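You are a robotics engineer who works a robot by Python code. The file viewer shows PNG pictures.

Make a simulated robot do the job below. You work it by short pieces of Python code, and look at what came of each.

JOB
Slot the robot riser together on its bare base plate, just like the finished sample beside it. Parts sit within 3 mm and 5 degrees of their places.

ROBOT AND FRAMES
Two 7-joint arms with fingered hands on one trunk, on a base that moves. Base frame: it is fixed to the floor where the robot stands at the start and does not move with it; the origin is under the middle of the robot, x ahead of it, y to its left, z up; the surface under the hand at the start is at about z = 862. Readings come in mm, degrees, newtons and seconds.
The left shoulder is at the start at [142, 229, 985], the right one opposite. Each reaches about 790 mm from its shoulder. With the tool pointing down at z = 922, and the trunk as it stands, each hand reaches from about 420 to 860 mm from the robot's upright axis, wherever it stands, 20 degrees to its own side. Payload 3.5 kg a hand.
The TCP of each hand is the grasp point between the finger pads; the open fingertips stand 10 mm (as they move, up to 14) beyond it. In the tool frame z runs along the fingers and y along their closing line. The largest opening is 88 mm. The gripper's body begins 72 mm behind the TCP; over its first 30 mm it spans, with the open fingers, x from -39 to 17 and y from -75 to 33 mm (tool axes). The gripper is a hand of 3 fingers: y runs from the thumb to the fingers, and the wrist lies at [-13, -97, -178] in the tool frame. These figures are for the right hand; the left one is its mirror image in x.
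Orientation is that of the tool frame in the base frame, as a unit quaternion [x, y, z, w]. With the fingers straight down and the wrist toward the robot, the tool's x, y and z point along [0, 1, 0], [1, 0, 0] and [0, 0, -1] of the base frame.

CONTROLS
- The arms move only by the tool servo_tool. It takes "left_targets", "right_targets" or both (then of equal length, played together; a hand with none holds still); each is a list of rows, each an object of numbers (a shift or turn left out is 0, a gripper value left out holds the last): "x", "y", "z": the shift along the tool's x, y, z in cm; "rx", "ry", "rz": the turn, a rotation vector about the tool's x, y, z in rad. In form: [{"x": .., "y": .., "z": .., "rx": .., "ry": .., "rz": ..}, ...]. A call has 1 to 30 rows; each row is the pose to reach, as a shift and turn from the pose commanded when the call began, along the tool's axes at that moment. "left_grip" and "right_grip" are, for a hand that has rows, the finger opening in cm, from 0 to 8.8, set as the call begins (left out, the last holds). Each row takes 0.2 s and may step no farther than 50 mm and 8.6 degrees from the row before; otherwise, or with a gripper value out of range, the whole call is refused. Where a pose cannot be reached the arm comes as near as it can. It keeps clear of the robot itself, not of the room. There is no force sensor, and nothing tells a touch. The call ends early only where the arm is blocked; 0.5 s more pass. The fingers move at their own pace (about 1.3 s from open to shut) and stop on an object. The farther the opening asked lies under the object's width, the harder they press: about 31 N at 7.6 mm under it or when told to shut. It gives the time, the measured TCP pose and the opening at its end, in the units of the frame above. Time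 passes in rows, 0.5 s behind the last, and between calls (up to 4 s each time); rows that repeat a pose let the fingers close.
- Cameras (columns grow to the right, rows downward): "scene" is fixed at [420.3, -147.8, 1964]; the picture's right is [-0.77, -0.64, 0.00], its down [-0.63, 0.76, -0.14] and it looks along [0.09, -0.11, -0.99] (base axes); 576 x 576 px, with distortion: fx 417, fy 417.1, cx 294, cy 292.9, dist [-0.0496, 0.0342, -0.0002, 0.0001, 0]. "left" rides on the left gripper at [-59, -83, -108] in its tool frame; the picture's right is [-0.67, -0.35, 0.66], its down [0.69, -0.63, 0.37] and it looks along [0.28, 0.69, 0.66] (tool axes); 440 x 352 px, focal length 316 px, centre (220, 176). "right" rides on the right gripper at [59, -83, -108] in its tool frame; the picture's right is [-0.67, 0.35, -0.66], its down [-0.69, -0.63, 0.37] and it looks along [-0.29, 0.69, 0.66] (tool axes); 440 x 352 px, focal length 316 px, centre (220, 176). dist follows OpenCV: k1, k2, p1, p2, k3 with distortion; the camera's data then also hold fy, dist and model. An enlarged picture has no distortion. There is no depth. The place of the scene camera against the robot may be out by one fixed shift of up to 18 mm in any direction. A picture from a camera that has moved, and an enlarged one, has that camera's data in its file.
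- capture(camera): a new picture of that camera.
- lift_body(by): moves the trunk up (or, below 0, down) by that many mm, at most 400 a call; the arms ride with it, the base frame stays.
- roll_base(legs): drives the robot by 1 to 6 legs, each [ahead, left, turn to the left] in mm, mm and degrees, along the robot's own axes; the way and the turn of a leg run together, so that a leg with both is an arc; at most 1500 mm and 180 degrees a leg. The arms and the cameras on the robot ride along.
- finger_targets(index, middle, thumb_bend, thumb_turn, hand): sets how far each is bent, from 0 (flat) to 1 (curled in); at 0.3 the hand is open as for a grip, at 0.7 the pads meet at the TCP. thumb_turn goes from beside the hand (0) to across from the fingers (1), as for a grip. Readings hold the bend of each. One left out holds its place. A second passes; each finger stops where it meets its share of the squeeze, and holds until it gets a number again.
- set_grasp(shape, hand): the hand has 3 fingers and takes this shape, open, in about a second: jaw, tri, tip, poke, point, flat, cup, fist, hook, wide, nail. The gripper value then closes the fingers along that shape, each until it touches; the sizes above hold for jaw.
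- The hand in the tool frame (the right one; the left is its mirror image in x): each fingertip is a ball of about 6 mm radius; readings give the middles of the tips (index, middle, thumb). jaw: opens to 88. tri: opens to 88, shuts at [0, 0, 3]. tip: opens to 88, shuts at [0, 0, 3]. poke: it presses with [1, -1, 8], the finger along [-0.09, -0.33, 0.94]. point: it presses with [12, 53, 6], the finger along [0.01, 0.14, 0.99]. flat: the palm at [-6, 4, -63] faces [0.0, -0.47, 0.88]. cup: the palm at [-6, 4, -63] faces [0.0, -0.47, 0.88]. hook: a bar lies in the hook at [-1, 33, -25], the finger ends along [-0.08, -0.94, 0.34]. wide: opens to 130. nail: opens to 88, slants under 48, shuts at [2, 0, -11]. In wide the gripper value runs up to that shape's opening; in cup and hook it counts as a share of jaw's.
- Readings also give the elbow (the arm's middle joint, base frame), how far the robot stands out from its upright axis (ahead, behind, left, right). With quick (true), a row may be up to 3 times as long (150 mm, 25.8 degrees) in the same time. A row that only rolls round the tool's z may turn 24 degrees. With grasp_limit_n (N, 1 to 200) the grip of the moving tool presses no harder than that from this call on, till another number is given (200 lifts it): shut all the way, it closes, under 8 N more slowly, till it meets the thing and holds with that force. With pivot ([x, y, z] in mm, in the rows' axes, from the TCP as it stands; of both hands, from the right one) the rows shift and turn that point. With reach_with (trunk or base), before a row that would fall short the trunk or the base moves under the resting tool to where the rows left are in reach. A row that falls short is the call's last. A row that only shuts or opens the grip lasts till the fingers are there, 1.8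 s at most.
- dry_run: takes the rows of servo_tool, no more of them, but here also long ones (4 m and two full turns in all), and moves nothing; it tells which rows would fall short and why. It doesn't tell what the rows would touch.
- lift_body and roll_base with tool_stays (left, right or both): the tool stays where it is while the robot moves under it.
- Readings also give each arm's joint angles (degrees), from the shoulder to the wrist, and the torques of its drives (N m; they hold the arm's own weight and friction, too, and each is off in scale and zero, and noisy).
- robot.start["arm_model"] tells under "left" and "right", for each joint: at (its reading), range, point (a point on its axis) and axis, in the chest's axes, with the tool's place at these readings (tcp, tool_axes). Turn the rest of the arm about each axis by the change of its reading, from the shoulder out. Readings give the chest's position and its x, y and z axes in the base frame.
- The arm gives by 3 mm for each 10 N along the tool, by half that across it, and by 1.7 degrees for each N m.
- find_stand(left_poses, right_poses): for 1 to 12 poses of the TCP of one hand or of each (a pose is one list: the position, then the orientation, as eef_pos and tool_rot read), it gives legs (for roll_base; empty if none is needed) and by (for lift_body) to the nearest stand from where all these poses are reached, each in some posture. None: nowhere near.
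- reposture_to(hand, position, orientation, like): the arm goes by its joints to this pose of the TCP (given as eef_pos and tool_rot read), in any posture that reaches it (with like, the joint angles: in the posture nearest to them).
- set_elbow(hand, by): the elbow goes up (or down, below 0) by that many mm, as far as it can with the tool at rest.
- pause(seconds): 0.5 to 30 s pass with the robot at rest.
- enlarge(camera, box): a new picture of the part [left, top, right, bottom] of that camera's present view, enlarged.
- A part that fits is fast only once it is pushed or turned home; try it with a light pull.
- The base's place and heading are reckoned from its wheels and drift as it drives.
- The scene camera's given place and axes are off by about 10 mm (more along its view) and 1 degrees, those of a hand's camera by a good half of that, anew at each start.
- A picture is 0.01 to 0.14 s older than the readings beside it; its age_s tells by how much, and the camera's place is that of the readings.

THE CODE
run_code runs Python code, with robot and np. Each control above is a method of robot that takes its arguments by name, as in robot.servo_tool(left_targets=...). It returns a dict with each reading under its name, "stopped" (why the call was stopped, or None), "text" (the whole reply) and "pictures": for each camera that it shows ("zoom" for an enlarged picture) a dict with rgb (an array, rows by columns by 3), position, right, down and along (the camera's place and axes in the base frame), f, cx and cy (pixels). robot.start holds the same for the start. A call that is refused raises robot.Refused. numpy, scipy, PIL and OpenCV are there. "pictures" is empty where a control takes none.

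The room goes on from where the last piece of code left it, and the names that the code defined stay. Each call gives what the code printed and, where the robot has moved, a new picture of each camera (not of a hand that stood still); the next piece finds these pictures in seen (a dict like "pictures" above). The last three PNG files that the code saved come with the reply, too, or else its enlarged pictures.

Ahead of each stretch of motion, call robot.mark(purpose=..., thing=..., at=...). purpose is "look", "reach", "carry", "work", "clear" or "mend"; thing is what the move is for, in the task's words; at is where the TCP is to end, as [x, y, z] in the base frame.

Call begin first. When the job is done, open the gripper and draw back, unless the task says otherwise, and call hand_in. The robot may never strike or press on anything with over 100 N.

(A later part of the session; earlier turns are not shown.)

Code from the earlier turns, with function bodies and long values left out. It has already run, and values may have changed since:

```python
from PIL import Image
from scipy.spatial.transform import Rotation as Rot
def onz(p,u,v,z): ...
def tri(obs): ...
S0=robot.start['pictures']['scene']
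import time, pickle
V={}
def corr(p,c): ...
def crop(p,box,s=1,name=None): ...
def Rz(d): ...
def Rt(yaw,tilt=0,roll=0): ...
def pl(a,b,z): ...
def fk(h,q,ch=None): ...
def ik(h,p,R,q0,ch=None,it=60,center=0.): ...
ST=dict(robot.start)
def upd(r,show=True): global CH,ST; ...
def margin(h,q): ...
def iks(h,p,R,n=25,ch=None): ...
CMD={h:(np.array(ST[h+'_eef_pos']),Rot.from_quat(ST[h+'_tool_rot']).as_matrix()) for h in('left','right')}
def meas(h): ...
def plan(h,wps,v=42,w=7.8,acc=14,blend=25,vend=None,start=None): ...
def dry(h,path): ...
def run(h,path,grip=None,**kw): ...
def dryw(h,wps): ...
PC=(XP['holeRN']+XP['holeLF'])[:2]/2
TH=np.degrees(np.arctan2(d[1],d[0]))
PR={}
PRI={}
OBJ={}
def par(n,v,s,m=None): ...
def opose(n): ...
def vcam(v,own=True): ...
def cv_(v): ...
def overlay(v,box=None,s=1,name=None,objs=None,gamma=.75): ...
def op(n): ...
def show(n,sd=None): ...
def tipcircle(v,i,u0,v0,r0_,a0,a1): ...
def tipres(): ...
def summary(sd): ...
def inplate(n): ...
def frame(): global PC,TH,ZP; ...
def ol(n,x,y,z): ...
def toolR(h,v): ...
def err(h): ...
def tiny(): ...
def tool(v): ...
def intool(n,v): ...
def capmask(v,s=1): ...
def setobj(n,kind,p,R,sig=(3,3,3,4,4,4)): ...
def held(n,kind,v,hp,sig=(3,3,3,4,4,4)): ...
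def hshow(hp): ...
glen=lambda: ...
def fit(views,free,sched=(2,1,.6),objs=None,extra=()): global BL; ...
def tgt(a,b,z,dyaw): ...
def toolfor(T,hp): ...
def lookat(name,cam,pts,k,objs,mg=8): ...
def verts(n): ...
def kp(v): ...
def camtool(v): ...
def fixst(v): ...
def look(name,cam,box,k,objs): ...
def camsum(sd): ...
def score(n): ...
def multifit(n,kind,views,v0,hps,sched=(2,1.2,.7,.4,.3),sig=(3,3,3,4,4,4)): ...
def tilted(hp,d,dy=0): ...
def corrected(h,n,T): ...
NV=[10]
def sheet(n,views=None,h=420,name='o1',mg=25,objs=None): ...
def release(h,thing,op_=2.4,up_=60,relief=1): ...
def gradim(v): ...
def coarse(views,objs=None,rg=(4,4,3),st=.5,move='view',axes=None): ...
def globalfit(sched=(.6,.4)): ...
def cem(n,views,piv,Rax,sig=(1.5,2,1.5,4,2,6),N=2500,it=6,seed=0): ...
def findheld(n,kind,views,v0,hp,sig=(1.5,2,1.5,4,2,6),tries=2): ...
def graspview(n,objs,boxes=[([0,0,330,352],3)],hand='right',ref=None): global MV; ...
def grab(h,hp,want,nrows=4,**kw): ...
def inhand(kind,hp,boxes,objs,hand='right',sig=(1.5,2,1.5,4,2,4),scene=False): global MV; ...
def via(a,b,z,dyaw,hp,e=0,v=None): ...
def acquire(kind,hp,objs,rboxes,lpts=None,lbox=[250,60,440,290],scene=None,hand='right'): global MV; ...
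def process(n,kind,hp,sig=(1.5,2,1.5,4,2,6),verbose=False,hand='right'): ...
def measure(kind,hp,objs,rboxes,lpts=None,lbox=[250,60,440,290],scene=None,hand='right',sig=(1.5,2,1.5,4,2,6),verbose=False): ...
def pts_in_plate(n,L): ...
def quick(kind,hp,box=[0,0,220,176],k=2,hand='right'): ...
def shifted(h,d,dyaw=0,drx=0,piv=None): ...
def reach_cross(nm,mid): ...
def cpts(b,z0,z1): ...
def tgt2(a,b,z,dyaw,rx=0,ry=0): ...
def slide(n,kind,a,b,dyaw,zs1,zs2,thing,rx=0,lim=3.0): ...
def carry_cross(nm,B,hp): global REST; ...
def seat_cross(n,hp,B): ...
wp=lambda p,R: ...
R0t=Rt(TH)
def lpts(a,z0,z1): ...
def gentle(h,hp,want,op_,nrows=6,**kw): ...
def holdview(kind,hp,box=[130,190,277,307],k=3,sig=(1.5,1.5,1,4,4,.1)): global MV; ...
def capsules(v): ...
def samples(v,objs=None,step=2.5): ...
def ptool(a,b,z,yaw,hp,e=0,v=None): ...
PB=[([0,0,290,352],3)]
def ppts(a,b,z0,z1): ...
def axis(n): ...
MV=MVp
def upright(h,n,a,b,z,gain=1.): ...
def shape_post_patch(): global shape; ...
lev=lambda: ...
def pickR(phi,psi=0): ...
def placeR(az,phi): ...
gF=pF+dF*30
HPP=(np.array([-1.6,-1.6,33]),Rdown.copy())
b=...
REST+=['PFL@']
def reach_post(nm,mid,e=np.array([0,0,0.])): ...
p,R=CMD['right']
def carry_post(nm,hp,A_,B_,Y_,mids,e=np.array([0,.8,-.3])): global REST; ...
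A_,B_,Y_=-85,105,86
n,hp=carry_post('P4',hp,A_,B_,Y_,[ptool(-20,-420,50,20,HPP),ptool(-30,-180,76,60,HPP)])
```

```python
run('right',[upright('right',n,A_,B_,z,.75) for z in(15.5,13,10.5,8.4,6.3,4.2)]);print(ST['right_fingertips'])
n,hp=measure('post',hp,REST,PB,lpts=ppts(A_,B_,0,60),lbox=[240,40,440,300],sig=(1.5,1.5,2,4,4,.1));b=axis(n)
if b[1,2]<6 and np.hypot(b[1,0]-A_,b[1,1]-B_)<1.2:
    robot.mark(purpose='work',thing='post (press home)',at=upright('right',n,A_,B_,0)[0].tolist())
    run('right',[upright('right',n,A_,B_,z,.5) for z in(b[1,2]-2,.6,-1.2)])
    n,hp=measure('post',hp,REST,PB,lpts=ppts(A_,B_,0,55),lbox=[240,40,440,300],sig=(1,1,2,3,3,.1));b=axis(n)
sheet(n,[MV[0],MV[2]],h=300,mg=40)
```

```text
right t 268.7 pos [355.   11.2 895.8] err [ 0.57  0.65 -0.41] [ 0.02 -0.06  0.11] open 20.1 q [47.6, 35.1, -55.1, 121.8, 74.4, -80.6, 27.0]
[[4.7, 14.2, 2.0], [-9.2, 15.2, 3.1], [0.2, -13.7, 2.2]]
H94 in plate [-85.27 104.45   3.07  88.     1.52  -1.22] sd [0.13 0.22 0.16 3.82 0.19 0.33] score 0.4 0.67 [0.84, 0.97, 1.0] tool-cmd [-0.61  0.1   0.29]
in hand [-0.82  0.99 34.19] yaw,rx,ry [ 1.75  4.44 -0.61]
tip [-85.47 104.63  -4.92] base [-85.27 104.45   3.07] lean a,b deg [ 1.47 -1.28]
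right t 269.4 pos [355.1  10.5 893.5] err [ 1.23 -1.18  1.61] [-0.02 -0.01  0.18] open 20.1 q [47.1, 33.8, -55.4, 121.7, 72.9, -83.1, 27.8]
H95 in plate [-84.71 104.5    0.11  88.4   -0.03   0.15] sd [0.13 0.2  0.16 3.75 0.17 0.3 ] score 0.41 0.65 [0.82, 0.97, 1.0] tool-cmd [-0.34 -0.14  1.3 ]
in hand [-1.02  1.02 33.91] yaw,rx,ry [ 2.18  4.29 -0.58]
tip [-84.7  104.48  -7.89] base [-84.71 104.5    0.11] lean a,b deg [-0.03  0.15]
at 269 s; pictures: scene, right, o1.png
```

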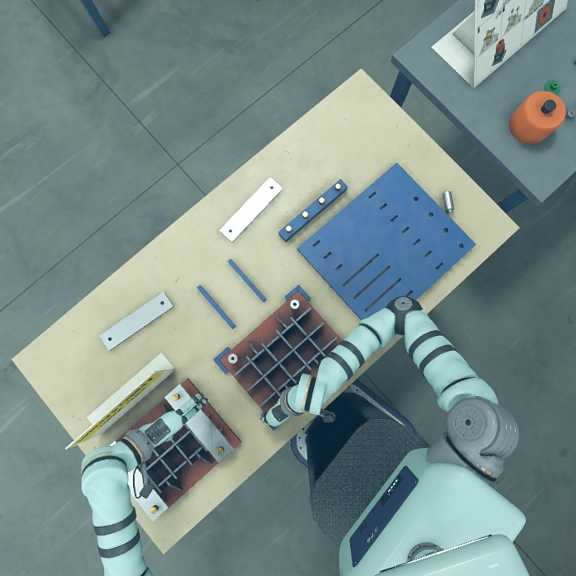

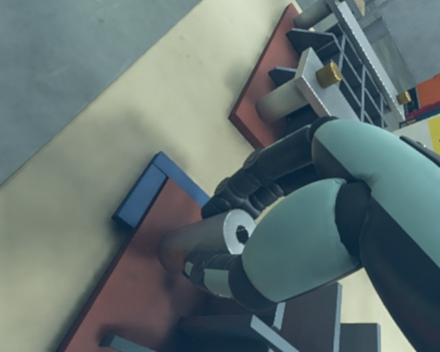

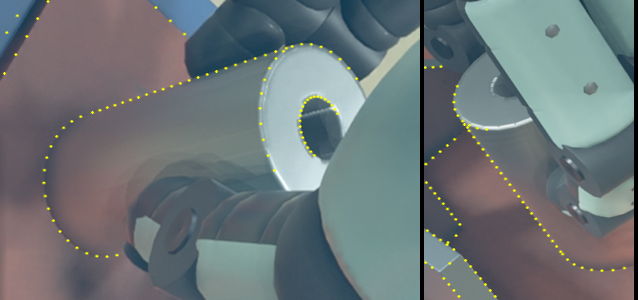

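```python
setobj('PNL@','post',*tgt(-84.7,104.5,0,0),sig=(.5,.5,.1,.01,.1,.1));REST+=['PNL@']
def chestat(dx,dy,lift):
    t=-lift/200;x=1.9+(89.5-1.9)*t;z=1186.1+(966.6-1186.1)*t;pi=5.8+(22.9-5.8)*t
    return np.array([x+dx,-1.7+dy,z]),Rot.from_euler('y',pi,degrees=True).as_matrix()
SEEDS=[[40,70,-45,95,90,-60,30],[0,70,10,90,80,-60,20],[60,45,-60,110,80,-110,120],[60,45,-60,100,-100,70,130],[20,60,-20,80,0,-90,120],[10,20,-40,110,-40,-60,130],[10,20,-50,110,70,100,-70],[40,80,-50,70,-60,-60,150],[40,80,-50,70,100,60,-40]]
def best(h,p,R,ch,seeds=SEEDS,minelbow=930):
    out=[]
    for s in seeds:
        q,e=ik(h,np.array(p,float),R,s,ch,it=50,center=.5)
        if e<1:
            el=fk(h,q,ch)[2][3];ontable=(Rz(-TH)@(el-np.r_[PC,0]))[0]>-230
            if el[2]>minelbow or not ontable: out.append((min(margin(h,q),q[3]-8),q,el))
    return max(out,key=lambda x:x[0]) if out else (-1,None,None)
sR=ol('SR',0,0,5);yR=PR['SR.yaw'];sL=ol('SL',0,0,5);yL=PR['SL.yaw'];print(sR,yR,sL,yL)
t0=time.time()
for dx,dy,lf in[(0,-200,0),(0,-300,0),(60,-150,0),(60,-250,0),(120,-100,0),(120,-200,0),(0,-150,-100),(60,-150,-100),(60,-75,-100),(60,-250,-100)]:
    ch=chestat(dx,dy,lf);o=[]
    for nm,P_,R in[('pk0',gF,pickR(0)),('pk20',gF,pickR(20)),('pl0_20',pl(-85,-105,ZP+33),placeR(0,20)),('pl25_20',pl(-85,-105,ZP+33),placeR(25,20)),('pl-25',pl(-85,-105,ZP+33),placeR(-25,20)),('SR',sR,Rt(yR)),('pin4',ol('N4',0,0,12),Rt(TH)),('NR90',pl(-85,-105,ZP+75),Rt(TH+90)),('NL90',pl(-85,105,ZP+75),Rt(TH+90))]:
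        o.append(f"{nm}:{best('right',P_,R,ch)[0]:.0f}")
    print(dx,dy,lf,' '.join(o),'SL',round(best('left',sL,Rt(yL),ch,[[60,50,-50,60,130,-80,60],[120,40,-90,80,120,-90,110],[40,80,-40,50,90,-50,50]])[0]))
print(time.time()-t0)
```

```text
[ 756.88 -358.94  853.23] -2.9452584423486026 [798.64  78.59 853.18] -15.761783458057975
0 -200 0 pk0:35 pk20:42 pl0_20:2 pl25_20:21 pl-25:-1 SR:-1 pin4:62 NR90:17 NL90:32 SL -1
0 -300 0 pk0:37 pk20:42 pl0_20:-1 pl25_20:5 pl-25:-1 SR:-1 pin4:58 NR90:30 NL90:13 SL -1
60 -150 0 pk0:33 pk20:44 pl0_20:11 pl25_20:24 pl-25:2 SR:36 pin4:50 NR90:-1 NL90:36 SL -1
60 -250 0 pk0:29 pk20:44 pl0_20:-1 pl25_20:14 pl-25:-1 SR:26 pin4:43 NR90:13 NL90:21 SL -1
120 -100 0 pk0:35 pk20:44 pl0_20:21 pl25_20:17 pl-25:2 SR:64 pin4:43 NR90:-1 NL90:19 SL 43
120 -200 0 pk0:25 pk20:39 pl0_20:6 pl25_20:24 pl-25:-1 SR:59 pin4:32 NR90:-1 NL90:26 SL 39
0 -150 -100 pk0:27 pk20:39 pl0_20:10 pl25_20:10 pl-25:12 SR:42 pin4:49 NR90:-1 NL90:35 SL -1
60 -150 -100 pk0:28 pk20:32 pl0_20:6 pl25_20:8 pl-25:8 SR:68 pin4:35 NR90:-1 NL90:27 SL 47
60 -75 -100 pk0:29 pk20:33 pl0_20:9 pl25_20:-1 pl-25:16 SR:67 pin4:45 NR90:-1 NL90:13 SL 47
60 -250 -100 pk0:13 pk20:27 pl0_20:-1 pl25_20:7 pl-25:-1 SR:60 pin4:26 NR90:3 NL90:24 SL 38
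42.15376424789429
at 269 s; pictures: none, as the robot has not moved
```

```python
ch=chestat(60,-150,0)
for nm,P_,R in[('pk20',gF,pickR(20)),('pk30',gF,pickR(30)),('pl25_20',pl(-85,-105,ZP+33),placeR(25,20)),('pl25_30',pl(-85,-105,ZP+33),placeR(25,30)),('pl45_30',pl(-85,-105,ZP+33),placeR(45,30))]:
    for q in iks('right',P_,R,30,ch)[:5]:
        pts=fk('right',q,ch)[2];print(nm,q.round(0),round(margin('right',q)),pts[3].round(0),pts[5].round(0))
v=look('sbase','scene',[270,350,470,550],3,[]);crop(v,[0,0,600,600],1.2,'o1')
c=cv_(v)
```

```text
pk20 [  56.   90.  -86.   83. -127.  113.  -83.] 37 [ 215. -673. 1201.] [ 448. -693. 1033.]
pk20 [ 70.  11. 106.  83. -76. -94.  78.] 34 [ 388. -413. 1060.] [ 448. -693. 1033.]
pk20 [  55.    9.   85.   83.  -49. -116.   87.] 32 [ 348. -426. 1000.] [ 448. -693. 1033.]
pk20 [  77.   88. -116.   83. -113.  101.  -78.] 31 [ 240. -661. 1228.] [ 448. -693. 1033.]
pk20 [  79.   15.  118.   83.   40.   81. -149.] 23 [ 405. -418. 1104.] [ 448. -693. 1033.]
pk30 [  64.   84.  -98.   72. -121.  117.  -97.] 43 [ 245. -661. 1195.] [ 468. -713. 1022.]
pk30 [  71.   17.  109.   72.  -82. -101.   82.] 38 [ 388. -442. 1070.] [ 469. -713. 1022.]
pk30 [  56.   15.   86.   72.  -49. -125.   91.] 38 [ 350. -452. 1010.] [ 468. -713. 1022.]
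pk30 [  82.   23.  128.   71.   21.   86. -146.] 19 [ 406. -454. 1129.] [ 469. -713. 1022.]
pk30 [  63.   84.  -98.   72.  137. -117.  161.] 11 [ 244. -662. 1194.] [ 468. -714. 1022.]
pl25_20 [-25.   3. -64. 119.  58.  90. -54.] 25 [ -48. -371.  917.] [ 131. -148.  941.]
pl25_20 [ -7.  10. -75. 120.  54. 120. -68.] 24 [  39. -415.  887.] [ 131. -148.  941.]
pl25_20 [   0.   12.  -79.  120.  -32. -133. -158.] 14 [  75. -424.  883.] [ 131. -148.  941.]
pl25_30 [-19.   3. -68. 123.  61. 106. -75.] 21 [ -18. -374.  903.] [ 142. -145.  970.]
pl25_30 [-36.  -6. -61. 123.  63.  80. -64.] 17 [ -83. -322.  947.] [ 142. -145.  970.]
pl25_30 [   4.   10.  -79.  124.  -13. -148. -156.] 16 [  95. -414.  881.] [ 142. -145.  970.]
pl25_30 [-36.  -6. -61. 123. -72. -79. 161.] 11 [ -84. -321.  948.] [ 142. -145.  970.]
pl25_30 [ -63.  -21.  -56.  122. -102.  -44.  159.] 2 [-124. -226. 1043.] [ 142. -145.  970.]
pl45_30 [-45.  -2. -52. 133. -65. -46. 132.] 11 [-122. -337.  975.] [ 136. -210.  970.]
pl45_30 [-40.   3. -54. 133.  90.  54. -72.] 11 [-106. -364.  956.] [ 136. -210.  970.]
pl45_30 [-20.  15. -64. 134.  84.  83. -73.] 10 [ -27. -439.  911.] [ 136. -210.  970.]
pl45_30 [  1.  23. -77. 134.  77. 114. -78.] 10 [  83. -482.  895.] [ 136. -210.  970.]
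pl45_30 [  22.   25.  -92.  134.    6. -150. -147.] 10 [ 193. -485.  910.] [ 136. -210.  970.]
at 269 s; pictures: o1.png
```

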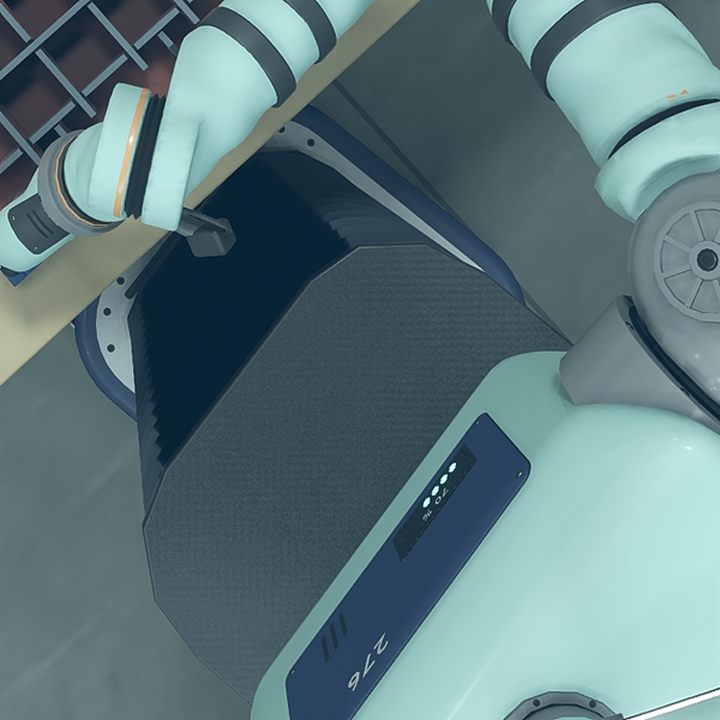

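```python
for z in(500,600,700,750,800,850,900):
    print(z,[onz(c,u/1.2,w/1.2,z).round(0)[:2].tolist() for u,w in((310,280),(160,475),(355,245),(145,525),(425,245),(157,600))])
print('table edge',[onz(c,u/1.2,w/1.2,ZP-10).round(0).tolist() for u,w in((0,385),(418,0))])
print('base front',[onz(c,u/1.2,w/1.2,250).round(0).tolist() for u,w in((75,330),(305,103))])
s=V['s0'];cs=corr(S0,np.array([PR[f'scene.{i}'] for i in range(6)]));print('corners',[onz(cs,u,w,ZP-10).round(0).tolist() for u,w in((163,554),(519,228),(362,68),(12,359))])
v=look('lb','left',[0,0,440,352],1,[]);tiny()
```

```text
500 [[81.0, -58.0], [82.0, 175.0], [68.0, -111.0], [65.0, 219.0], [15.0, -154.0], [14.0, 264.0]]
600 [[104.0, -63.0], [104.0, 154.0], [91.0, -113.0], [88.0, 195.0], [42.0, -153.0], [41.0, 237.0]]
700 [[126.0, -68.0], [127.0, 133.0], [114.0, -114.0], [112.0, 171.0], [69.0, -151.0], [68.0, 210.0]]
750 [[138.0, -70.0], [138.0, 123.0], [126.0, -115.0], [124.0, 159.0], [82.0, -151.0], [82.0, 197.0]]
800 [[149.0, -73.0], [149.0, 112.0], [138.0, -116.0], [136.0, 147.0], [96.0, -150.0], [95.0, 183.0]]
850 [[160.0, -75.0], [161.0, 102.0], [149.0, -116.0], [147.0, 136.0], [109.0, -149.0], [109.0, 170.0]]
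900 [[171.0, -78.0], [172.0, 91.0], [161.0, -117.0], [159.0, 124.0], [123.0, -148.0], [122.0, 157.0]]
table edge [[291.0, 127.0, 849.0], [222.0, -290.0, 849.0]]
base front [[198.0, 166.0, 250.0], [151.0, -197.0, 250.0]]
corners [[351.0, 483.0, 849.0], [138.0, -795.0, 849.0], [785.0, -907.0, 849.0], [997.0, 374.0, 849.0]]
at 269 s; pictures: none.png
```

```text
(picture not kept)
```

```python
def chestat(dx,dy,lift,turn=0):
    t=-lift/200;x=1.9+(89.5-1.9)*t;z=1186.1+(966.6-1186.1)*t;pi=5.8+(22.9-5.8)*t
    return np.array([dx,dy,0])+Rz(turn)@[x,-1.7,z],Rz(turn)@Rot.from_euler('y',pi,degrees=True).as_matrix()
HOLE={k:ol(k,0,0,0) for k in('P1','P2','P3','P4')};print(HOLE)
SEEDS2=SEEDS+[[60,85,-95,75,-122,115,-95],[63,84,-98,72,137,-117,161],[70,15,108,75,-80,-100,80]]
for dx,dy,lf,tn in[(-30,-250,0,0),(-30,-250,0,-9),(-40,-330,0,-9),(-20,-200,-50,-9)]:
    ch=chestat(dx,dy,lf,tn);print(dx,dy,lf,tn)
    for nm,P_,R in[('pk40',gF,pickR(40)),('pk40hi',gF+[0,0,60],pickR(40))]+[(f'{k} az{az}',HOLE[k]+[0,0,30],placeR(az,40)) for k,az in(('P1',0),('P1',45),('P1',90),('P1',135),('P2',-35))]+[('NR100',pl(-85,-105,ZP+33),Rt(TH+100)),('NR100hi',pl(-85,-105,ZP+85),Rt(TH+100))]:
        m,q,el=best('right',P_,R,ch,SEEDS2);print('  ',nm,round(m),None if q is None else (q.round(0).tolist(),el.round(0).tolist()))
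    print('   left',best('left',*CMD['left'],ch,[ST['left_joint angles']])[:2])
```

```text
{'P1': array([ 415.7 , -672.33,  860.9 ]), 'P2': array([ 356.4 , -662.37,  861.42]), 'P3': array([ 297.23, -652.69,  861.09]), 'P4': array([ 237.93, -642.89,  860.88])}
-30 -250 0 0
   pk40 36 ([75.0, 14.0, 111.0, 51.0, -74.0, -128.0, 112.0], [309.0, -522.0, 1088.0])
   pk40hi 35 ([83.0, 13.0, 111.0, 60.0, -81.0, -129.0, 106.0], [322.0, -504.0, 1123.0])
   P1 az0 24 ([2.0, 26.0, -3.0, 120.0, 121.0, 104.0, -89.0], [23.0, -619.0, 910.0])
   P1 az45 27 ([-13.0, 58.0, 0.0, 117.0, 26.0, -44.0, 123.0], [-35.0, -746.0, 1027.0])
   P1 az90 54 ([25.0, 91.0, -59.0, 90.0, 5.0, 32.0, 117.0], [75.0, -787.0, 1178.0])
   P1 az135 35 ([59.0, 69.0, -93.0, 43.0, -34.0, 101.0, 88.0], [200.0, -729.0, 1137.0])
   P2 az-35 19 ([10.0, -4.0, 6.0, 116.0, 72.0, 123.0, -97.0], [57.0, -469.0, 885.0])
   NR100 35 ([52.0, 25.0, -54.0, 109.0, 87.0, -83.0, 11.0], [254.0, -559.0, 1005.0])
   NR100hi 32 ([50.0, 19.0, -42.0, 112.0, 93.0, -102.0, 19.0], [249.0, -532.0, 991.0])
   left (-1, None)
-30 -250 0 -9
   pk40 21 ([76.0, 15.0, 109.0, 29.0, -64.0, -141.0, 133.0], [264.0, -574.0, 1096.0])
   pk40hi 26 ([86.0, 11.0, 115.0, 44.0, -78.0, -138.0, 122.0], [283.0, -542.0, 1135.0])
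   P1 az0 31 ([11.0, 8.0, -0.0, 113.0, -8.0, -92.0, 136.0], [23.0, -540.0, 888.0])
   P1 az45 32 ([3.0, 45.0, -4.0, 112.0, 36.0, -52.0, 104.0], [-43.0, -706.0, 968.0])
   P1 az90 56 ([59.0, 82.0, -90.0, 84.0, 8.0, 32.0, 116.0], [75.0, -783.0, 1178.0])
   P1 az135 -1 None
   P2 az-35 18 ([16.0, -5.0, -2.0, 108.0, 72.0, 123.0, -96.0], [54.0, -475.0, 892.0])
   NR100 43 ([63.0, 21.0, -65.0, 101.0, 91.0, -73.0, 4.0], [244.0, -563.0, 1044.0])
   NR100hi 40 ([63.0, 18.0, -56.0, 104.0, 96.0, -86.0, 11.0], [246.0, -554.0, 1045.0])
   left (-1, None)
-40 -330 0 -9
   pk40 28 ([84.0, 40.0, -119.0, 45.0, -107.0, 136.0, -108.0], [244.0, -717.0, 1157.0])
   pk40hi 25 ([93.0, 46.0, -122.0, 55.0, -106.0, 139.0, -108.0], [239.0, -731.0, 1210.0])
   P1 az0 32 ([14.0, 9.0, -16.0, 112.0, 105.0, 107.0, -94.0], [30.0, -620.0, 891.0])
   P1 az45 26 ([5.0, 21.0, -1.0, 118.0, 28.0, -66.0, 95.0], [-29.0, -684.0, 901.0])
   P1 az90 50 ([15.0, 44.0, -4.0, 94.0, 99.0, -60.0, 34.0], [10.0, -786.0, 973.0])
   P1 az135 43 ([70.0, 57.0, -95.0, 51.0, -33.0, 85.0, 102.0], [176.0, -796.0, 1137.0])
   P2 az-35 15 ([104.0, 29.0, -132.0, 104.0, -135.0, 111.0, 23.0], [275.0, -639.0, 1239.0])
   NR100 34 ([94.0, 11.0, -93.0, 86.0, 104.0, -38.0, -0.0], [283.0, -555.0, 1171.0])
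   NR100hi 37 ([99.0, 14.0, -90.0, 90.0, 109.0, -41.0, 2.0], [285.0, -561.0, 1208.0])
   left (-1, None)
-20 -200 -50 -9
   pk40 33 ([87.0, 15.0, 110.0, 47.0, -80.0, -131.0, 111.0], [310.0, -515.0, 1066.0])
   pk40hi 31 ([94.0, 15.0, 111.0, 54.0, -86.0, -133.0, 106.0], [319.0, -502.0, 1103.0])
   P1 az0 20 ([14.0, 25.0, 2.0, 124.0, 126.0, 107.0, -103.0], [40.0, -580.0, 856.0])
   P1 az45 28 ([-2.0, 68.0, 1.0, 116.0, 43.0, -44.0, 115.0], [-41.0, -724.0, 1011.0])
   P1 az90 51 ([64.0, 94.0, -90.0, 86.0, 0.0, 41.0, 121.0], [69.0, -744.0, 1162.0])
   P1 az135 23 ([72.0, 63.0, -92.0, 31.0, -50.0, 118.0, 83.0], [202.0, -686.0, 1089.0])
   P2 az-35 19 ([21.0, -4.0, 8.0, 121.0, 74.0, 122.0, -111.0], [90.0, -435.0, 835.0])
   NR100 28 ([55.0, 21.0, -45.0, 116.0, 98.0, -103.0, 17.0], [237.0, -527.0, 937.0])
   NR100hi 26 ([65.0, 25.0, -45.0, 118.0, 106.0, -100.0, 23.0], [271.0, -538.0, 989.0])
   left (-1, None)
at 269 s; pictures: none, as the robot has not moved
```

```python
release('right','post',op_=3.2,up_=70)
robot.mark(purpose='mend',thing='fallen post (base to where it is in reach)',at=gF.tolist())
b0=np.array(ST['robot x, y, heading'])
r=upd(robot.roll_base(legs=[[-30,-250,0]]));print(r['text'])
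```

```text
right t 271.4 pos [352.6  10.5 963.2] err [-1.27 -1.18  0.31] [-0.02 -0.01  0.18] open 31.9 q [57.2, 36.4, -52.6, 126.6, 83.9, -89.0, 37.4]
clock: 273.8
left_eef_pos: [481.7, -133.2, 1047.7]
left_tool_rot: [0.99, -0.074, -0.008, 0.123]
left_opening: 87.5
left_shape: jaw
left_bend: [0.3, 0.3, 0.3, 0.97]
left_fingertips: [[-5.5, 48.6, 2.0], [8.4, 49.6, 2.7], [0.2, -50.0, 1.2]]
left_joint angles: [72.1, 55.0, -53.3, 81.6, 151.3, -85.2, -39.7]
left_joint torques: [14.11, 5.22, 6.04, 0.89, 0.48, 0.33, 0.04]
left_elbow: [270.6, 157.7, 1166.4]
right_eef_pos: [322.4, -244.5, 963.7]
right_tool_rot: [0.114, 0.993, -0.007, 0.037]
right_opening: 31.9
right_shape: jaw
right_bend: [0.55, 0.56, 0.54, 1.0]
right_fingertips: [[4.5, 21.8, 3.6], [-9.2, 21.6, 3.7], [-1.6, -21.9, 1.7]]
right_joint angles: [57.1, 36.4, -52.6, 126.5, 83.9, -89.0, 37.3]
right_joint torques: [7.54, 1.53, 3.55, 1.09, -0.06, 0.3, 0.02]
right_elbow: [269.6, -611.0, 1053.7]
trunk travel left (down, up): [-266.0, 189.0]
robot x, y, heading: [-31.6, -260.0, 0.4]
stands out: [604.0, 238.0, 486.0, 421.0]
chest position: [-27.5, -255.7, 1189.3]
chest axes: [[0.9951, 0.0028, -0.0987], [-0.0028, 1.0, -0.0002], [0.0987, 0.0005, 0.9951]]
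at 274 s; pictures: scene, right, left
```

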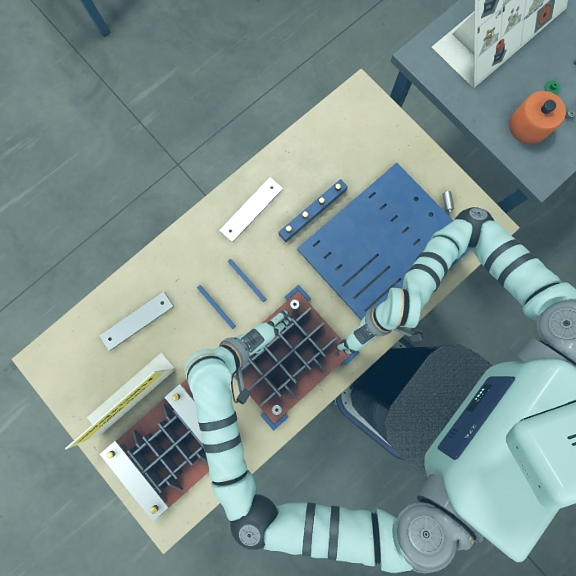

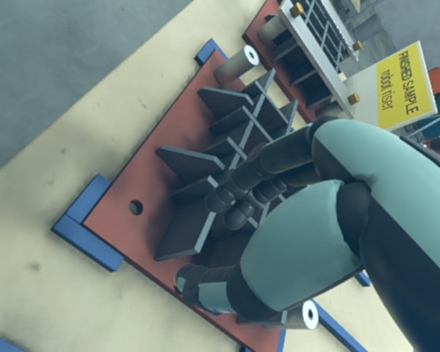

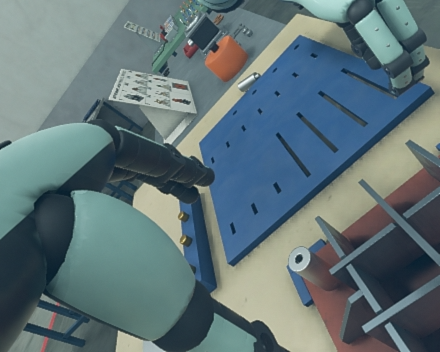

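```python
def shiftworld(d,dyaw,about):
    D=Rz(dyaw);f=lambda p:about+D@(p-about)+d
    for n in OBJ:
        p,R=opose(n);q=f(p)
        for k,x in zip('xyz',q-p): PR[f'{n}.{k}']+=x;PRI[f'{n}.{k}']=(PRI[f'{n}.{k}'][0]+x,PRI[f'{n}.{k}'][1])
        PR[n+'.yaw']+=dyaw;PRI[n+'.yaw']=(PRI[n+'.yaw'][0]+dyaw,PRI[n+'.yaw'][1])
    v=V['s0'];t,R=vcam(v);t=f(t);R=D@R;c=np.r_[v['_R'].T@(t-v['position']),np.degrees(Rot.from_matrix(v['_R'].T@R).as_rotvec())]
    for i in range(6): PR[f'scene.{i}']=c[i]
    frame()
def relocalize(boxes={'right':[0,0,330,352],'left':[190,0,440,352]}):
    NV[0]+=1;vs=[look(f'{h[0]}{NV[0]}',h,b,3,REST) for h,b in boxes.items()];out=[]
    for v in vs:
        for i,k in enumerate(kp(v)): PRI[k]=(0,[8,8,1,.15,.15,1][i])
        coarse([v],None,(10,10,1),1.);coarse([v],None,(1.5,1.5,1.5),.5);fit([v],kp(v),(2.5,1.5,1,.6,.4));c=np.array([PR[k] for k in kp(v)]);r_=np.concatenate([abs(b['r']) for _,_,b in BL])
        print(v['cam'],c,'n',len(r_),'of',sum(b['nall'] for _,_,b in BL),'med',np.median(r_).round(2));out.append((np.array(v['st'][v['cam']+'_eef_pos']),c))
    global MV;MV=vs;return out
for h in CMD: CMD[h]=meas(h)
out=relocalize();Image.fromarray(np.hstack([overlay(v,None,.45)[:470] for v in MV])).save('o1.png')
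```

```text
right [ 0.28  2.11 -0.97  0.12  0.03 -0.06] n 1201 of 1250 med 0.08
left [-0.09  5.42  0.11  0.07  0.05 -0.03] n 948 of 968 med 0.1
at 274 s; pictures: o1.png
```

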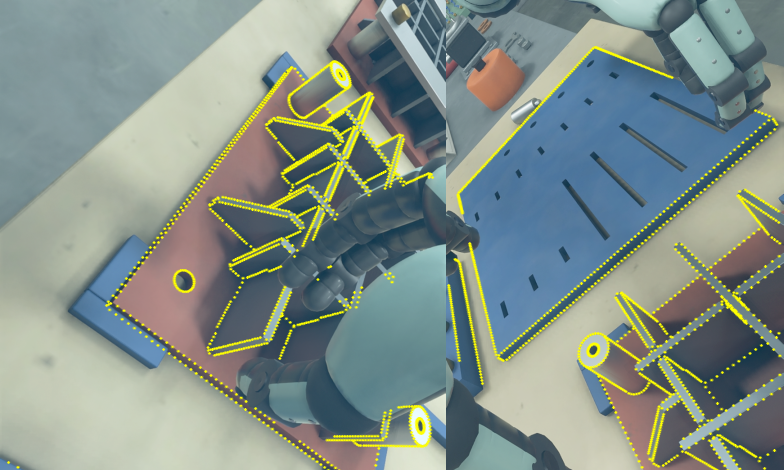

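```python
shiftworld(np.array([-.1,-3.2,0]),0,np.r_[PC,0])
vs_=look('ssamp','scene',[96,372,246,526],6,[]);c=cv_(vs_)
def design():
    D=[('plate','plate',0,0,0,0)]
    D+=[(f'L{i}',k,a,0,0,0) for i,(k,a) in enumerate((('outer',-50),('mid',0),('outer',50)))]+[(f'X{i}','cross',0,b,0,90) for i,b in enumerate((-75,-25,25,75))]
    for sa in(-1,1):
        for sb in(-1,1): D+=[(f'G{sa}{sb}','gusset',72.5*sa,50*sb,0,90*sa),(f'P{sa}{sb}','post',85*sa,105*sb,0,0),(f'N{sa}{sb}','pin',85*sa,105*sb,58,0)]
    return D+[(f'S{sb}','strip',0,105*sb,50,90) for sb in(-1,1)]
par('piH',15,2);par('st',8,.5)
def place_sample(x,y,yaw):
    for nm,k,a,b,z,dy in design(): setobj('s_'+nm,k,np.array([x,y,ZP])+Rz(yaw)@[a,b,z],Rz(yaw+dy),sig=(2,2,.1,1,.05,.05))
    vs_['objs']=['s_'+d[0] for d in design()]
pc=pl(0,330,0);place_sample(pc[0],pc[1],TH);d=coarse([vs_],vs_['objs'],(14,14,0),1.,move='obj');print(d)
fr=[k for n_ in vs_['objs'] for k in op(n_)];[PRI.__setitem__(k,(PR[k],PRI[k][1])) for k in fr]
sd=fit([vs_],fr+['piH','pir','st'],(1.5,1,.6));print(PR['piH'],PR['pir'],PR['st'])
p0,R0_=opose('s_plate')
for n_ in vs_['objs']: print(n_[2:],(R0_.T@(opose(n_)[0]-p0)).round(1),end='; ')
overlay(vs_,None,.95,'o1');
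```

```text
[14. -7.  0.]
15.305974732221097 7.525953970760218 7.978571001334018
plate [0. 0. 0.]; L0 [-49.4  -0.1   0. ]; L1 [0.7 0.3 0. ]; L2 [50.6  0.3  0. ]; X0 [  0.6 -74.7   0. ]; X1 [  0.2 -25.2   0. ]; X2 [ 0.2 25.   0. ]; X3 [ 0.2 75.   0. ]; G-1-1 [-71.8 -49.6   0. ]; P-1-1 [ -84.4 -104.6    0. ]; N-1-1 [ -84.4 -104.6   58. ]; G-11 [-72.3  50.8   0. ]; P-11 [-83.8 105.4   0. ]; N-11 [-84.3 105.7  58. ]; G1-1 [ 73.3 -50.2   0. ]; P1-1 [  85.6 -104.8    0. ]; N1-1 [  85.6 -104.8   58. ]; G11 [72.7 50.2  0. ]; P11 [ 85.3 105.8   0. ]; N11 [ 85.8 105.1  58. ]; S-1 [   0.6 -104.7   50. ]; S1 [  1.7 105.6  50. ];
at 274 s; pictures: o1.png
```

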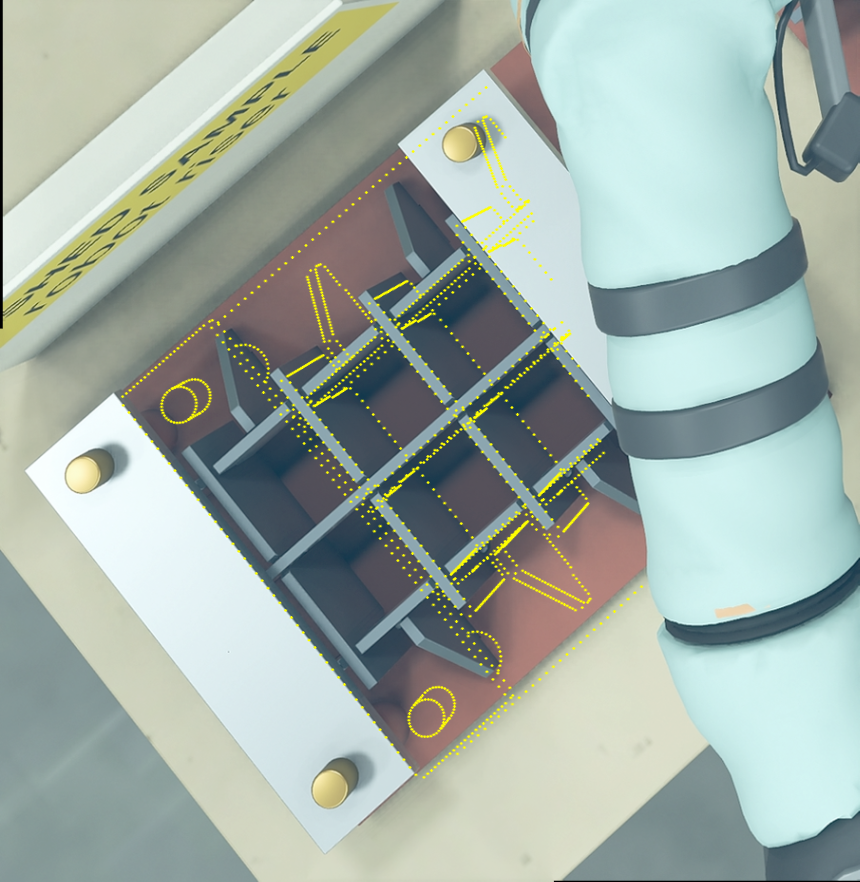

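```python
par('piH',15,2);pc=p0+R0_@[0,50,0];place_sample(pc[0],pc[1],TH);V['s1']['objs']=vs_['objs'];print(coarse([vs_,V['s1']],vs_['objs'],(3,3,0),.5,move='obj'))
[PRI.__setitem__(k,(PR[k],PRI[k][1])) for k in fr]
sd=fit([vs_,V['s1']],fr+['piH','pir','st'],(1.5,1,.6));print(PR['piH'],PR['pir'],PR['st'])
p0,R0_=opose('s_plate')
for n_ in vs_['objs']: print(n_[2:],(R0_.T@(opose(n_)[0]-p0)).round(1),end='; ')
overlay(vs_,None,.8,'o1');
```

```text
[0.5 0.  0. ]
14.698231155698432 7.812642189439631 7.719372998509801
plate [0. 0. 0.]; L0 [-49.3  -0.3   0. ]; L1 [0.8 0.2 0. ]; L2 [50.8  0.2  0. ]; X0 [  0.3 -75.2   0. ]; X1 [  0.2 -25.    0. ]; X2 [-0.  25.1  0. ]; X3 [ 0.4 75.   0. ]; G-1-1 [-72.5 -49.9   0. ]; P-1-1 [ -84.5 -104.8   -0. ]; N-1-1 [ -84.5 -104.8   58. ]; G-11 [-72.4  50.1   0. ]; P-11 [-84.3 105.3   0. ]; N-11 [-84.5 105.4  58. ]; G1-1 [ 72.6 -50.    0. ]; P1-1 [  85.5 -104.9    0. ]; N1-1 [  85.2 -105.1   58. ]; G11 [72.6 49.9  0. ]; P11 [ 85.4 104.9   0. ]; N11 [ 86.1 105.2  58. ]; S-1 [   0.8 -104.9   50. ]; S1 [  1.5 105.1  50. ];
at 274 s; pictures: o1.png
```

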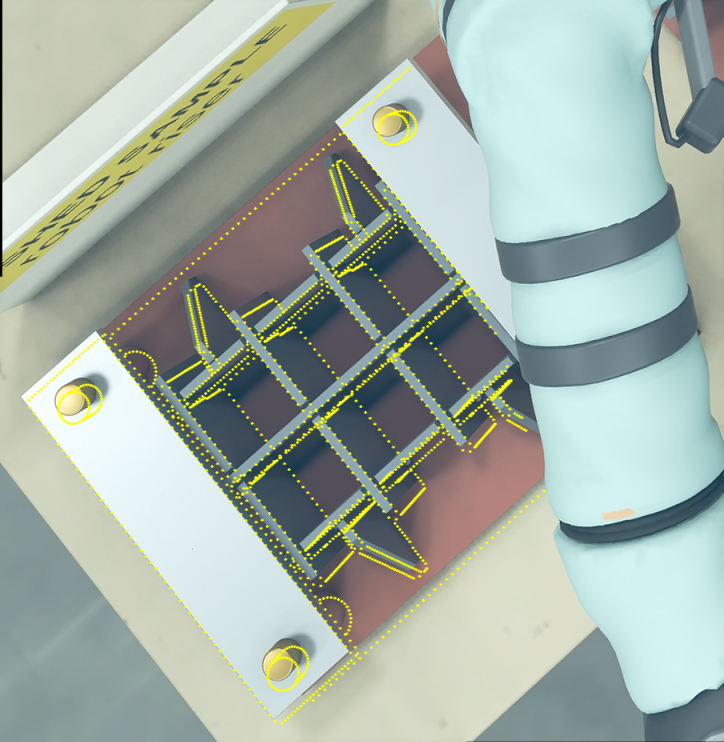

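```python
par('piH',15,2);par('pir',7.5,.5);pc=p0+R0_@[5.3,0,0];place_sample(pc[0],pc[1],TH);print(coarse([vs_,V['s1']],vs_['objs'],(2,2,0),.5,move='obj'))
[PRI.__setitem__(k,(PR[k],PRI[k][1])) for k in fr]
sd=fit([vs_,V['s1']],fr+['piH','pir','st'],(1.5,1,.6));print(PR['piH'],PR['pir'],PR['st'],np.median(np.concatenate([abs(b['r']) for _,_,b in BL])))
p0,R0_=opose('s_plate')
for n_ in vs_['objs']: print(n_[2:],(R0_.T@(opose(n_)[0]-p0)).round(1),end='; ')
overlay(vs_,None,.7,'o1');
```

```text
[0.5 0.  0. ]
14.574995212921408 7.850709934827767 7.712756255442697 0.08445865549418824
plate [0. 0. 0.]; L0 [-50.    0.1   0. ]; L1 [0.  0.2 0. ]; L2 [50.1  0.1  0. ]; X0 [ -0.1 -75.1  -0. ]; X1 [ -0. -25.   0.]; X2 [-0.  25.1  0. ]; X3 [ 0. 75.  0.]; G-1-1 [-71.9 -49.8   0. ]; P-1-1 [ -84.9 -104.9   -0. ]; N-1-1 [ -84.9 -104.9   58. ]; G-11 [-72.2  50.1   0. ]; P-11 [-85.  104.9   0. ]; N-11 [-85. 105.  58.]; G1-1 [ 72.4 -50.    0. ]; P1-1 [  85.1 -105.1   -0. ]; N1-1 [  85.  -104.9   58. ]; G11 [72.4 50.   0. ]; P11 [ 85.1 104.9   0. ]; N11 [ 85.  104.9  58. ]; S-1 [   0.  -104.9   50. ]; S1 [ -0.  105.1  50. ];
at 274 s; pictures: o1.png
```

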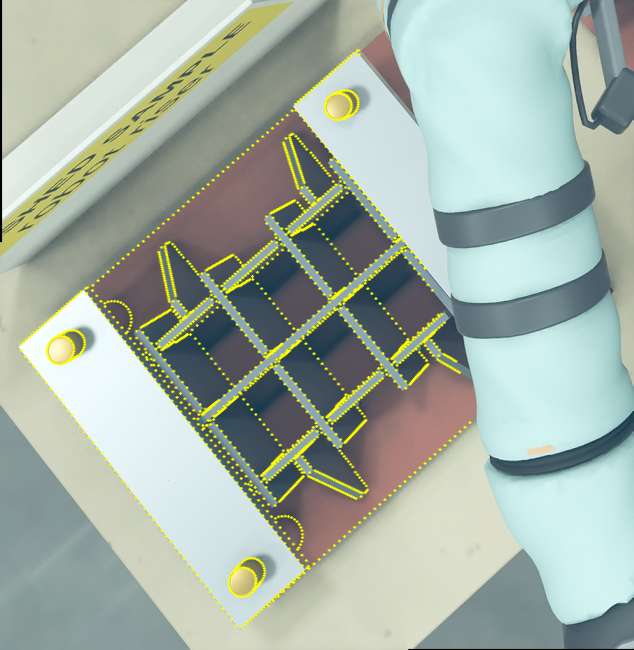

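```python
pF,RF=opose('PF');dF=RF[:,2];HOLE={k:ol(k,0,0,0) for k in('P1','P2','P3','P4')}
Rk=pickR(40);cpt=np.array([-1.3,-.3,2.7]);gk=pF+dF*30+[0,0,.3]-Rk@cpt;print(gk)
q0=np.array(ST['right_joint angles']);ph=gk+[0,0,95];q1,e1=ik('right',ph,Rk,[70,70,-100,65,-115,130,-100],center=.2);print(q1,e1)
for t in np.linspace(0,1,7):
    a,Ra,pts,_=fk('right',q0*(1-t)+q1*t);print(round(t,2),a.round(0),Ra[:,2],(a+Ra@[59,-83,-108]).round(0),pts[3].round(0),pts[5].round(0))
q,e_=ik('right',gk,Rk,q1,center=.2);print('pick',q,e_)
hpF=(Rk.T@(pF-gk),Rk.T@RF)
def spinpath(az,hole,n=16):
    R1=placeR(az,40);w=Rot.from_matrix(Rk.T@R1).as_rotvec();print('turn',np.degrees(w));p1=HOLE[hole]+[0,0,50]-R1@hpF[0]
    return [((gk+[0,0,75])*(1-t)+p1*t,Rk@Rot.from_rotvec(w*t).as_matrix()) for t in np.linspace(0,1,n)]
for az in(90,110):
    qq=q.copy()
    for i,(a,b) in enumerate(spinpath(az,'P1')):
        qq,e_=ik('right',a,b,qq,center=.2)
        if i%3==0: print(a.round(0),qq.round(0),round(e_,1),'cam',(a+b@[59,-83,-108])[2].round(0),'wrist',(a+b@[-13,-97,-178])[2].round(0),'post',(b@hpF[1])[:,2])
```

```text
[ 346.72 -733.45  862.87]
[  92.46   69.06 -123.67   62.68 -113.46  139.84 -115.32] 0.02527365003949408
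0.0 [ 320. -242.  963.] [ 0.08 -0.02 -1.  ] [ 235. -307. 1067.] [ 270. -608. 1055.] [ 297. -335. 1142.]
0.17 [ 433. -220.  965.] [ 0.56  0.15 -0.82] [ 322. -310. 1005.] [ 278. -623. 1088.] [ 342. -343. 1098.]
0.33 [ 499. -225.  984.] [ 0.85  0.38 -0.35] [ 422. -351.  968.] [ 282. -638. 1122.] [ 391. -380. 1059.]
0.5 [ 491. -264.  962.] [ 0.65  0.76 -0.08] [ 498. -412.  963.] [ 280. -654. 1155.] [ 437. -445. 1036.]
0.67 [ 451. -384.  899.] [ 0.17  0.93 -0.32] [ 530. -493.  961.] [ 272. -670. 1187.] [ 474. -532. 1035.]
0.83 [ 402. -575.  887.] [-0.24  0.7  -0.67] [ 523. -614.  964.] [ 260. -686. 1217.] [ 493. -633. 1058.]
1.0 [ 347. -733.  958.] [-0.46  0.45 -0.77] [ 487. -754. 1003.] [ 241. -702. 1243.] [ 489. -737. 1102.]
pick [  76.59   60.32 -115.28   50.34 -109.99  130.51 -111.18] 0.017883729530420035
turn [  11.6    49.06 -132.59]
[ 347. -733.  938.] [  89.   68. -122.   61. -112.  137. -114.] 0.0 cam 983.0 wrist 1083.0 post [ 0.71 -0.7  -0.  ]
[ 361. -722.  939.] [  87.   83. -105.   85. -115.  114. -102.] 0.0 cam 1030.0 wrist 1125.0 post [ 0.87 -0.45  0.22]
[ 374. -711.  940.] [  78.   95.  -92.  101. -115.   88.  -99.] 0.0 cam 1067.0 wrist 1143.0 post [ 0.85 -0.2   0.49]
[ 388. -700.  941.] [  65.  104.  -83.  110. -107.   54. -103.] 0.0 cam 1086.0 wrist 1134.0 post [ 0.66 -0.02  0.75]
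[ 402. -688.  942.] [  49.  106.  -76.  108.  -70.   20. -139.] 0.0 cam 1083.0 wrist 1099.0 post [0.36 0.05 0.93]
[ 416. -677.  944.] [  -9.   69.    8.   98.  -89.   45. -170.] 36.3 cam 1058.0 wrist 1048.0 post [0. 0. 1.]
turn [  13.22   33.88 -151.09]
[ 347. -733.  938.] [  89.   68. -122.   61. -112.  137. -114.] 0.0 cam 983.0 wrist 1083.0 post [ 0.71 -0.7  -0.  ]
[ 361. -722.  939.] [  87.   82. -105.   83. -114.  113. -107.] 0.0 cam 1029.0 wrist 1124.0 post [ 0.9  -0.41  0.18]
[ 375. -711.  940.] [  77.   94.  -91.   97. -109.   87. -112.] 0.0 cam 1068.0 wrist 1143.0 post [ 0.89 -0.13  0.45]
[ 388. -700.  941.] [  63.  102.  -81.  102.  -91.   56. -130.] 0.0 cam 1088.0 wrist 1133.0 post [0.69 0.07 0.72]
[ 402. -688.  942.] [   3.   81.   -5.   93.  -90.   63. -170.] 0.8 cam 1084.0 wrist 1098.0 post [0.36 0.11 0.92]
[ 416. -677.  944.] [  -6.   65.   14.   96. -104.   61. -170.] 118.0 cam 1058.0 wrist 1048.0 post [-0.  0.  1.]
at 274 s; pictures: none, as the robot has not moved
```

```python
def placepose(az,hole,z,hq=None):
    R1=placeR(az,40);hq=hq or hpF;return HOLE[hole]+[0,0,z]-R1@hq[0],R1
go=[(np.array([350,-420,975.]),Rt(TH+30)),(np.array([360,-600,975.]),Rt(TH-40)),(gk+[0,10,90],pickR(15)@Rz(0)),(gk+[0,0,55],Rk),(gk,Rk)]
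def ikpath(h,wps,q=None,n=6,center=.2,show=True):
    q=np.array(ST[h+'_joint angles']) if q is None else q;prev=meas(h) if 'prev' not in dir() else prev;out=[]
    for (pa,Ra),(pb,Rb) in zip(wps[:-1],wps[1:]):
        w=Rot.from_matrix(Ra.T@Rb).as_rotvec();worst=0
        for t in np.linspace(0,1,n+1)[1:]:
            q,e_=ik(h,pa*(1-t)+pb*t,Ra@Rot.from_rotvec(w*t).as_matrix(),q,center=center,it=45);worst=max(worst,e_)
        if show: print('  ',pb.round(0),q.round(0),round(worst,1),fk(h,q)[2][3].round(0))
    return q
dryw('right',go)
for az,hole in((-35,'P1'),(0,'P1'),(45,'P1')):
    back=[(gk+[0,0,60],Rk),(gk+[20,20,75],Rt(-134.4+(az+35)*.4,0,5)),placepose(az,hole,40),placepose(az,hole,0)]
    dryw('right',go+back)
ikpath('right',[meas('right')]+go+back);tiny()
```

```text
right hand would fall short: row 3, 4, 5 (row 3: joint 5 at its end (1 is at the shoulder); short by 50.0 mm and 113.0 degrees; another posture of the arm reaches the last pose; with reach_with the robot looks for a place from which the rows are in reach)
right hand would fall short: row 3, 4, 5, 6, 7, 8 (row 3: joint 5 at its end (1 is at the shoulder); short by 50.0 mm and 113.0 degrees; another posture of the arm reaches the last pose; with reach_with the robot looks for a place from which the rows are in reach)
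right hand would fall short: row 3, 4, 5, 6, 7, 8 (row 3: joint 5 at its end (1 is at the shoulder); short by 50.0 mm and 113.0 degrees; another posture of the arm reaches the last pose; with reach_with the robot looks for a place from which the rows are in reach)
right hand would fall short: row 3, 4, 5, 6, 7 (row 3: joint 5 at its end (1 is at the shoulder); short by 50.0 mm and 113.0 degrees; another posture of the arm reaches the last pose; with reach_with the robot looks for a place from which the rows are in reach)
   [ 350. -420.  975.] [  38.   60.  -34.  142.   78. -104.   85.] 0.0 [ 174. -726. 1071.]
   [ 360. -600.  975.] [  47.   86.  -48.  137.   91. -121.  154.] 3.1 [ 134. -775. 1190.]
   [ 347. -723.  953.] [ 112.   72. -145.   86.  150. -101.  170.] 15.0 [ 223. -697. 1310.]
   [ 347. -733.  918.] [  83.   70. -113.   64.  162. -133.  170.] 13.4 [ 234. -713. 1215.]
   [ 347. -733.  863.] [  73.   62. -106.   51.  162. -136.  169.] 11.0 [ 249. -694. 1160.]
   [ 347. -733.  923.] [  85.   71. -114.   65.  162. -132.  170.] 14.6 [ 233. -713. 1220.]
   [ 367. -713.  938.] [ 118.   80. -145.  109.  104.  -82.  170.] 25.4 [ 185. -720. 1324.]
   [ 415. -677.  934.] [ -5.  27.  24. 122.  49. -70.  86.] 13.5 [ -19. -641.  923.]
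   [ 415. -677.  894.] [ -7.  23.  22. 118.  46. -62.  79.] 0.0 [ -27. -621.  914.]
at 274 s; pictures: scene, none.png
```

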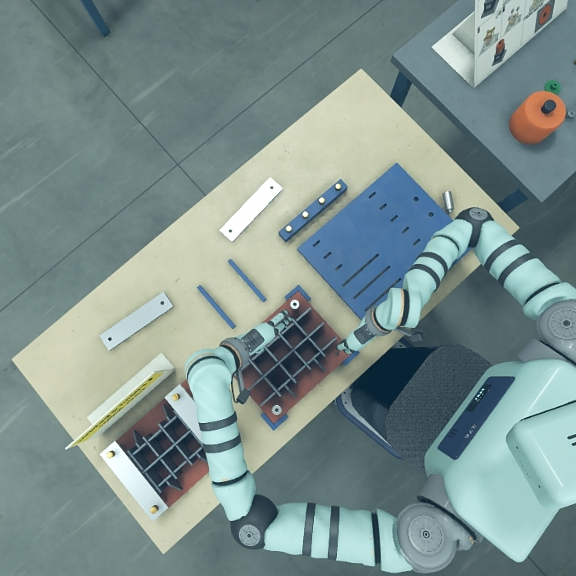

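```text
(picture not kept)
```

```python
FL=np.diag([-1.,-1,1])
def pickR2(phi): return pickR(phi)@FL
def placeR2(az,phi): return placeR(az,phi)@FL
for phi in(42,36):
    Rk=pickR2(phi);gk=pF+dF*31+[0,0,.3]-Rk@cpt;hpF=(Rk.T@(pF-gk),Rk.T@RF)
    def pp(az,a,b,z,hq=None):
        R1=placeR2(az,phi);hq=hq or hpF;return pl(a,b,ZP+z)-R1@hq[0],R1
    print(phi,Rk[:,2],(placeR2(25,phi)@hpF[1])[:,2])
    go=[(np.array([350,-500,975.]),Rt(60)),(gk+[0,0,70],Rk),(gk,Rk)]
    back=[(gk+[0,0,50],Rk),(np.array([390,-560,935.]),Rt(60,0,-5)),pp(20,-85,-200,45),pp(25,-85,-105,30),pp(25,-85,-105,0)]
    dryw('right',go+back);ikpath('right',[meas('right')]+go+back)
tiny()
```

```text
42 [-0.48  0.47 -0.74] [0. 0. 1.]
every row is in reach
   [ 350. -500.  975.] [ 24.  80. -20. 127. 109. -68.   4.] 0.0 [  98. -781. 1139.]
   [ 346. -732.  935.] [  24.   63.    1.   55.  162. -137.    6.] 0.1 [ 119. -753. 1069.]
   [ 346. -732.  865.] [  27.   54.    4.   43.  150. -138.   -4.] 0.1 [ 140. -728. 1040.]
   [ 346. -732.  915.] [  24.   61.    1.   52.  159. -137.    3.] 0.0 [ 123. -747. 1060.]
   [ 390. -560.  935.] [ 14.  56.  -0. 115. 106. -92.  -7.] 0.0 [  84. -741. 1026.]
   [ 304. -292.  936.] [ -11.  -21.  -17.  142.   59. -114.  -71.] 3.0 [ -40. -379.  911.]
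   [ 319. -199.  921.] [ 16.  11. -43. 129.  45. -83. -40.] 0.0 [  92. -528.  896.]
   [ 319. -199.  891.] [ 18.  17. -47. 126.  41. -72. -38.] 0.0 [ 101. -556.  903.]
36 [-0.42  0.41 -0.81] [0. 0. 1.]
every row is in reach
   [ 350. -500.  975.] [ 24.  80. -20. 127. 109. -68.   4.] 0.0 [  98. -781. 1139.]
   [ 346. -732.  935.] [  19.   64.    5.   63.  155. -130.    1.] 0.0 [ 101. -758. 1067.]
   [ 346. -732.  865.] [  21.   55.    6.   53.  144. -130.   -8.] 0.0 [ 116. -735. 1033.]
   [ 346. -732.  915.] [  20.   61.    5.   61.  152. -130.   -1.] 0.0 [ 104. -752. 1056.]
   [ 390. -560.  935.] [ 14.  57.  -0. 115. 106. -91.  -7.] 0.0 [  84. -742. 1027.]
   [ 304. -292.  936.] [ -17.  -21.  -18.  142.   57. -104.  -83.] 6.6 [ -63. -378.  917.]
   [ 319. -199.  921.] [ 11.  10. -43. 130.  39. -76. -49.] 0.0 [  63. -525.  889.]
   [ 319. -199.  891.] [ 13.  16. -47. 126.  35. -66. -47.] 0.0 [  74. -554.  896.]
at 274 s; pictures: scene, none.png
```

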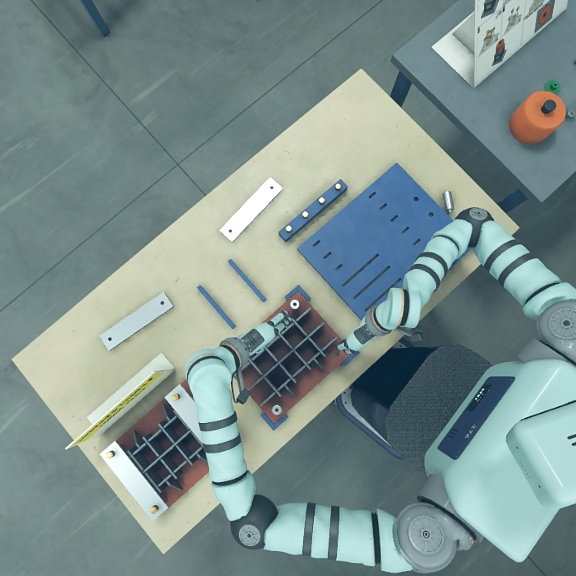

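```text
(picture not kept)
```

```python
cs=corr(robot.capture(camera='scene')['pictures']['scene'],np.array([PR[f'scene.{i}'] for i in range(6)]));cl=corr(robot.capture(camera='left')['pictures']['left'],np.array([PR[f'left.{i}'] for i in range(6)]))
print('can cap',tri([(cs,549,106),(cl,215,37)]),'can body',tri([(cs,535,120),(cl,227,59)]))
for z in(750,800,850): print(z,[onz(cs,u,w,z).round(0).tolist() for u,w in((392,57),(541,198),(512,130))])
tiny()
```

```text
can cap (array([  275.42, -1109.56,   906.07]), [12.25, 12.25]) can body (array([  285.17, -1119.64,   826.53]), [0.22, 0.22])
750 [[766.0, -1072.0, 750.0], [115.0, -980.0, 750.0], [315.0, -1109.0, 750.0]]
800 [[752.0, -1034.0, 800.0], [127.0, -946.0, 800.0], [319.0, -1070.0, 800.0]]
850 [[737.0, -996.0, 850.0], [140.0, -911.0, 850.0], [323.0, -1030.0, 850.0]]
at 274 s; pictures: none.png
```

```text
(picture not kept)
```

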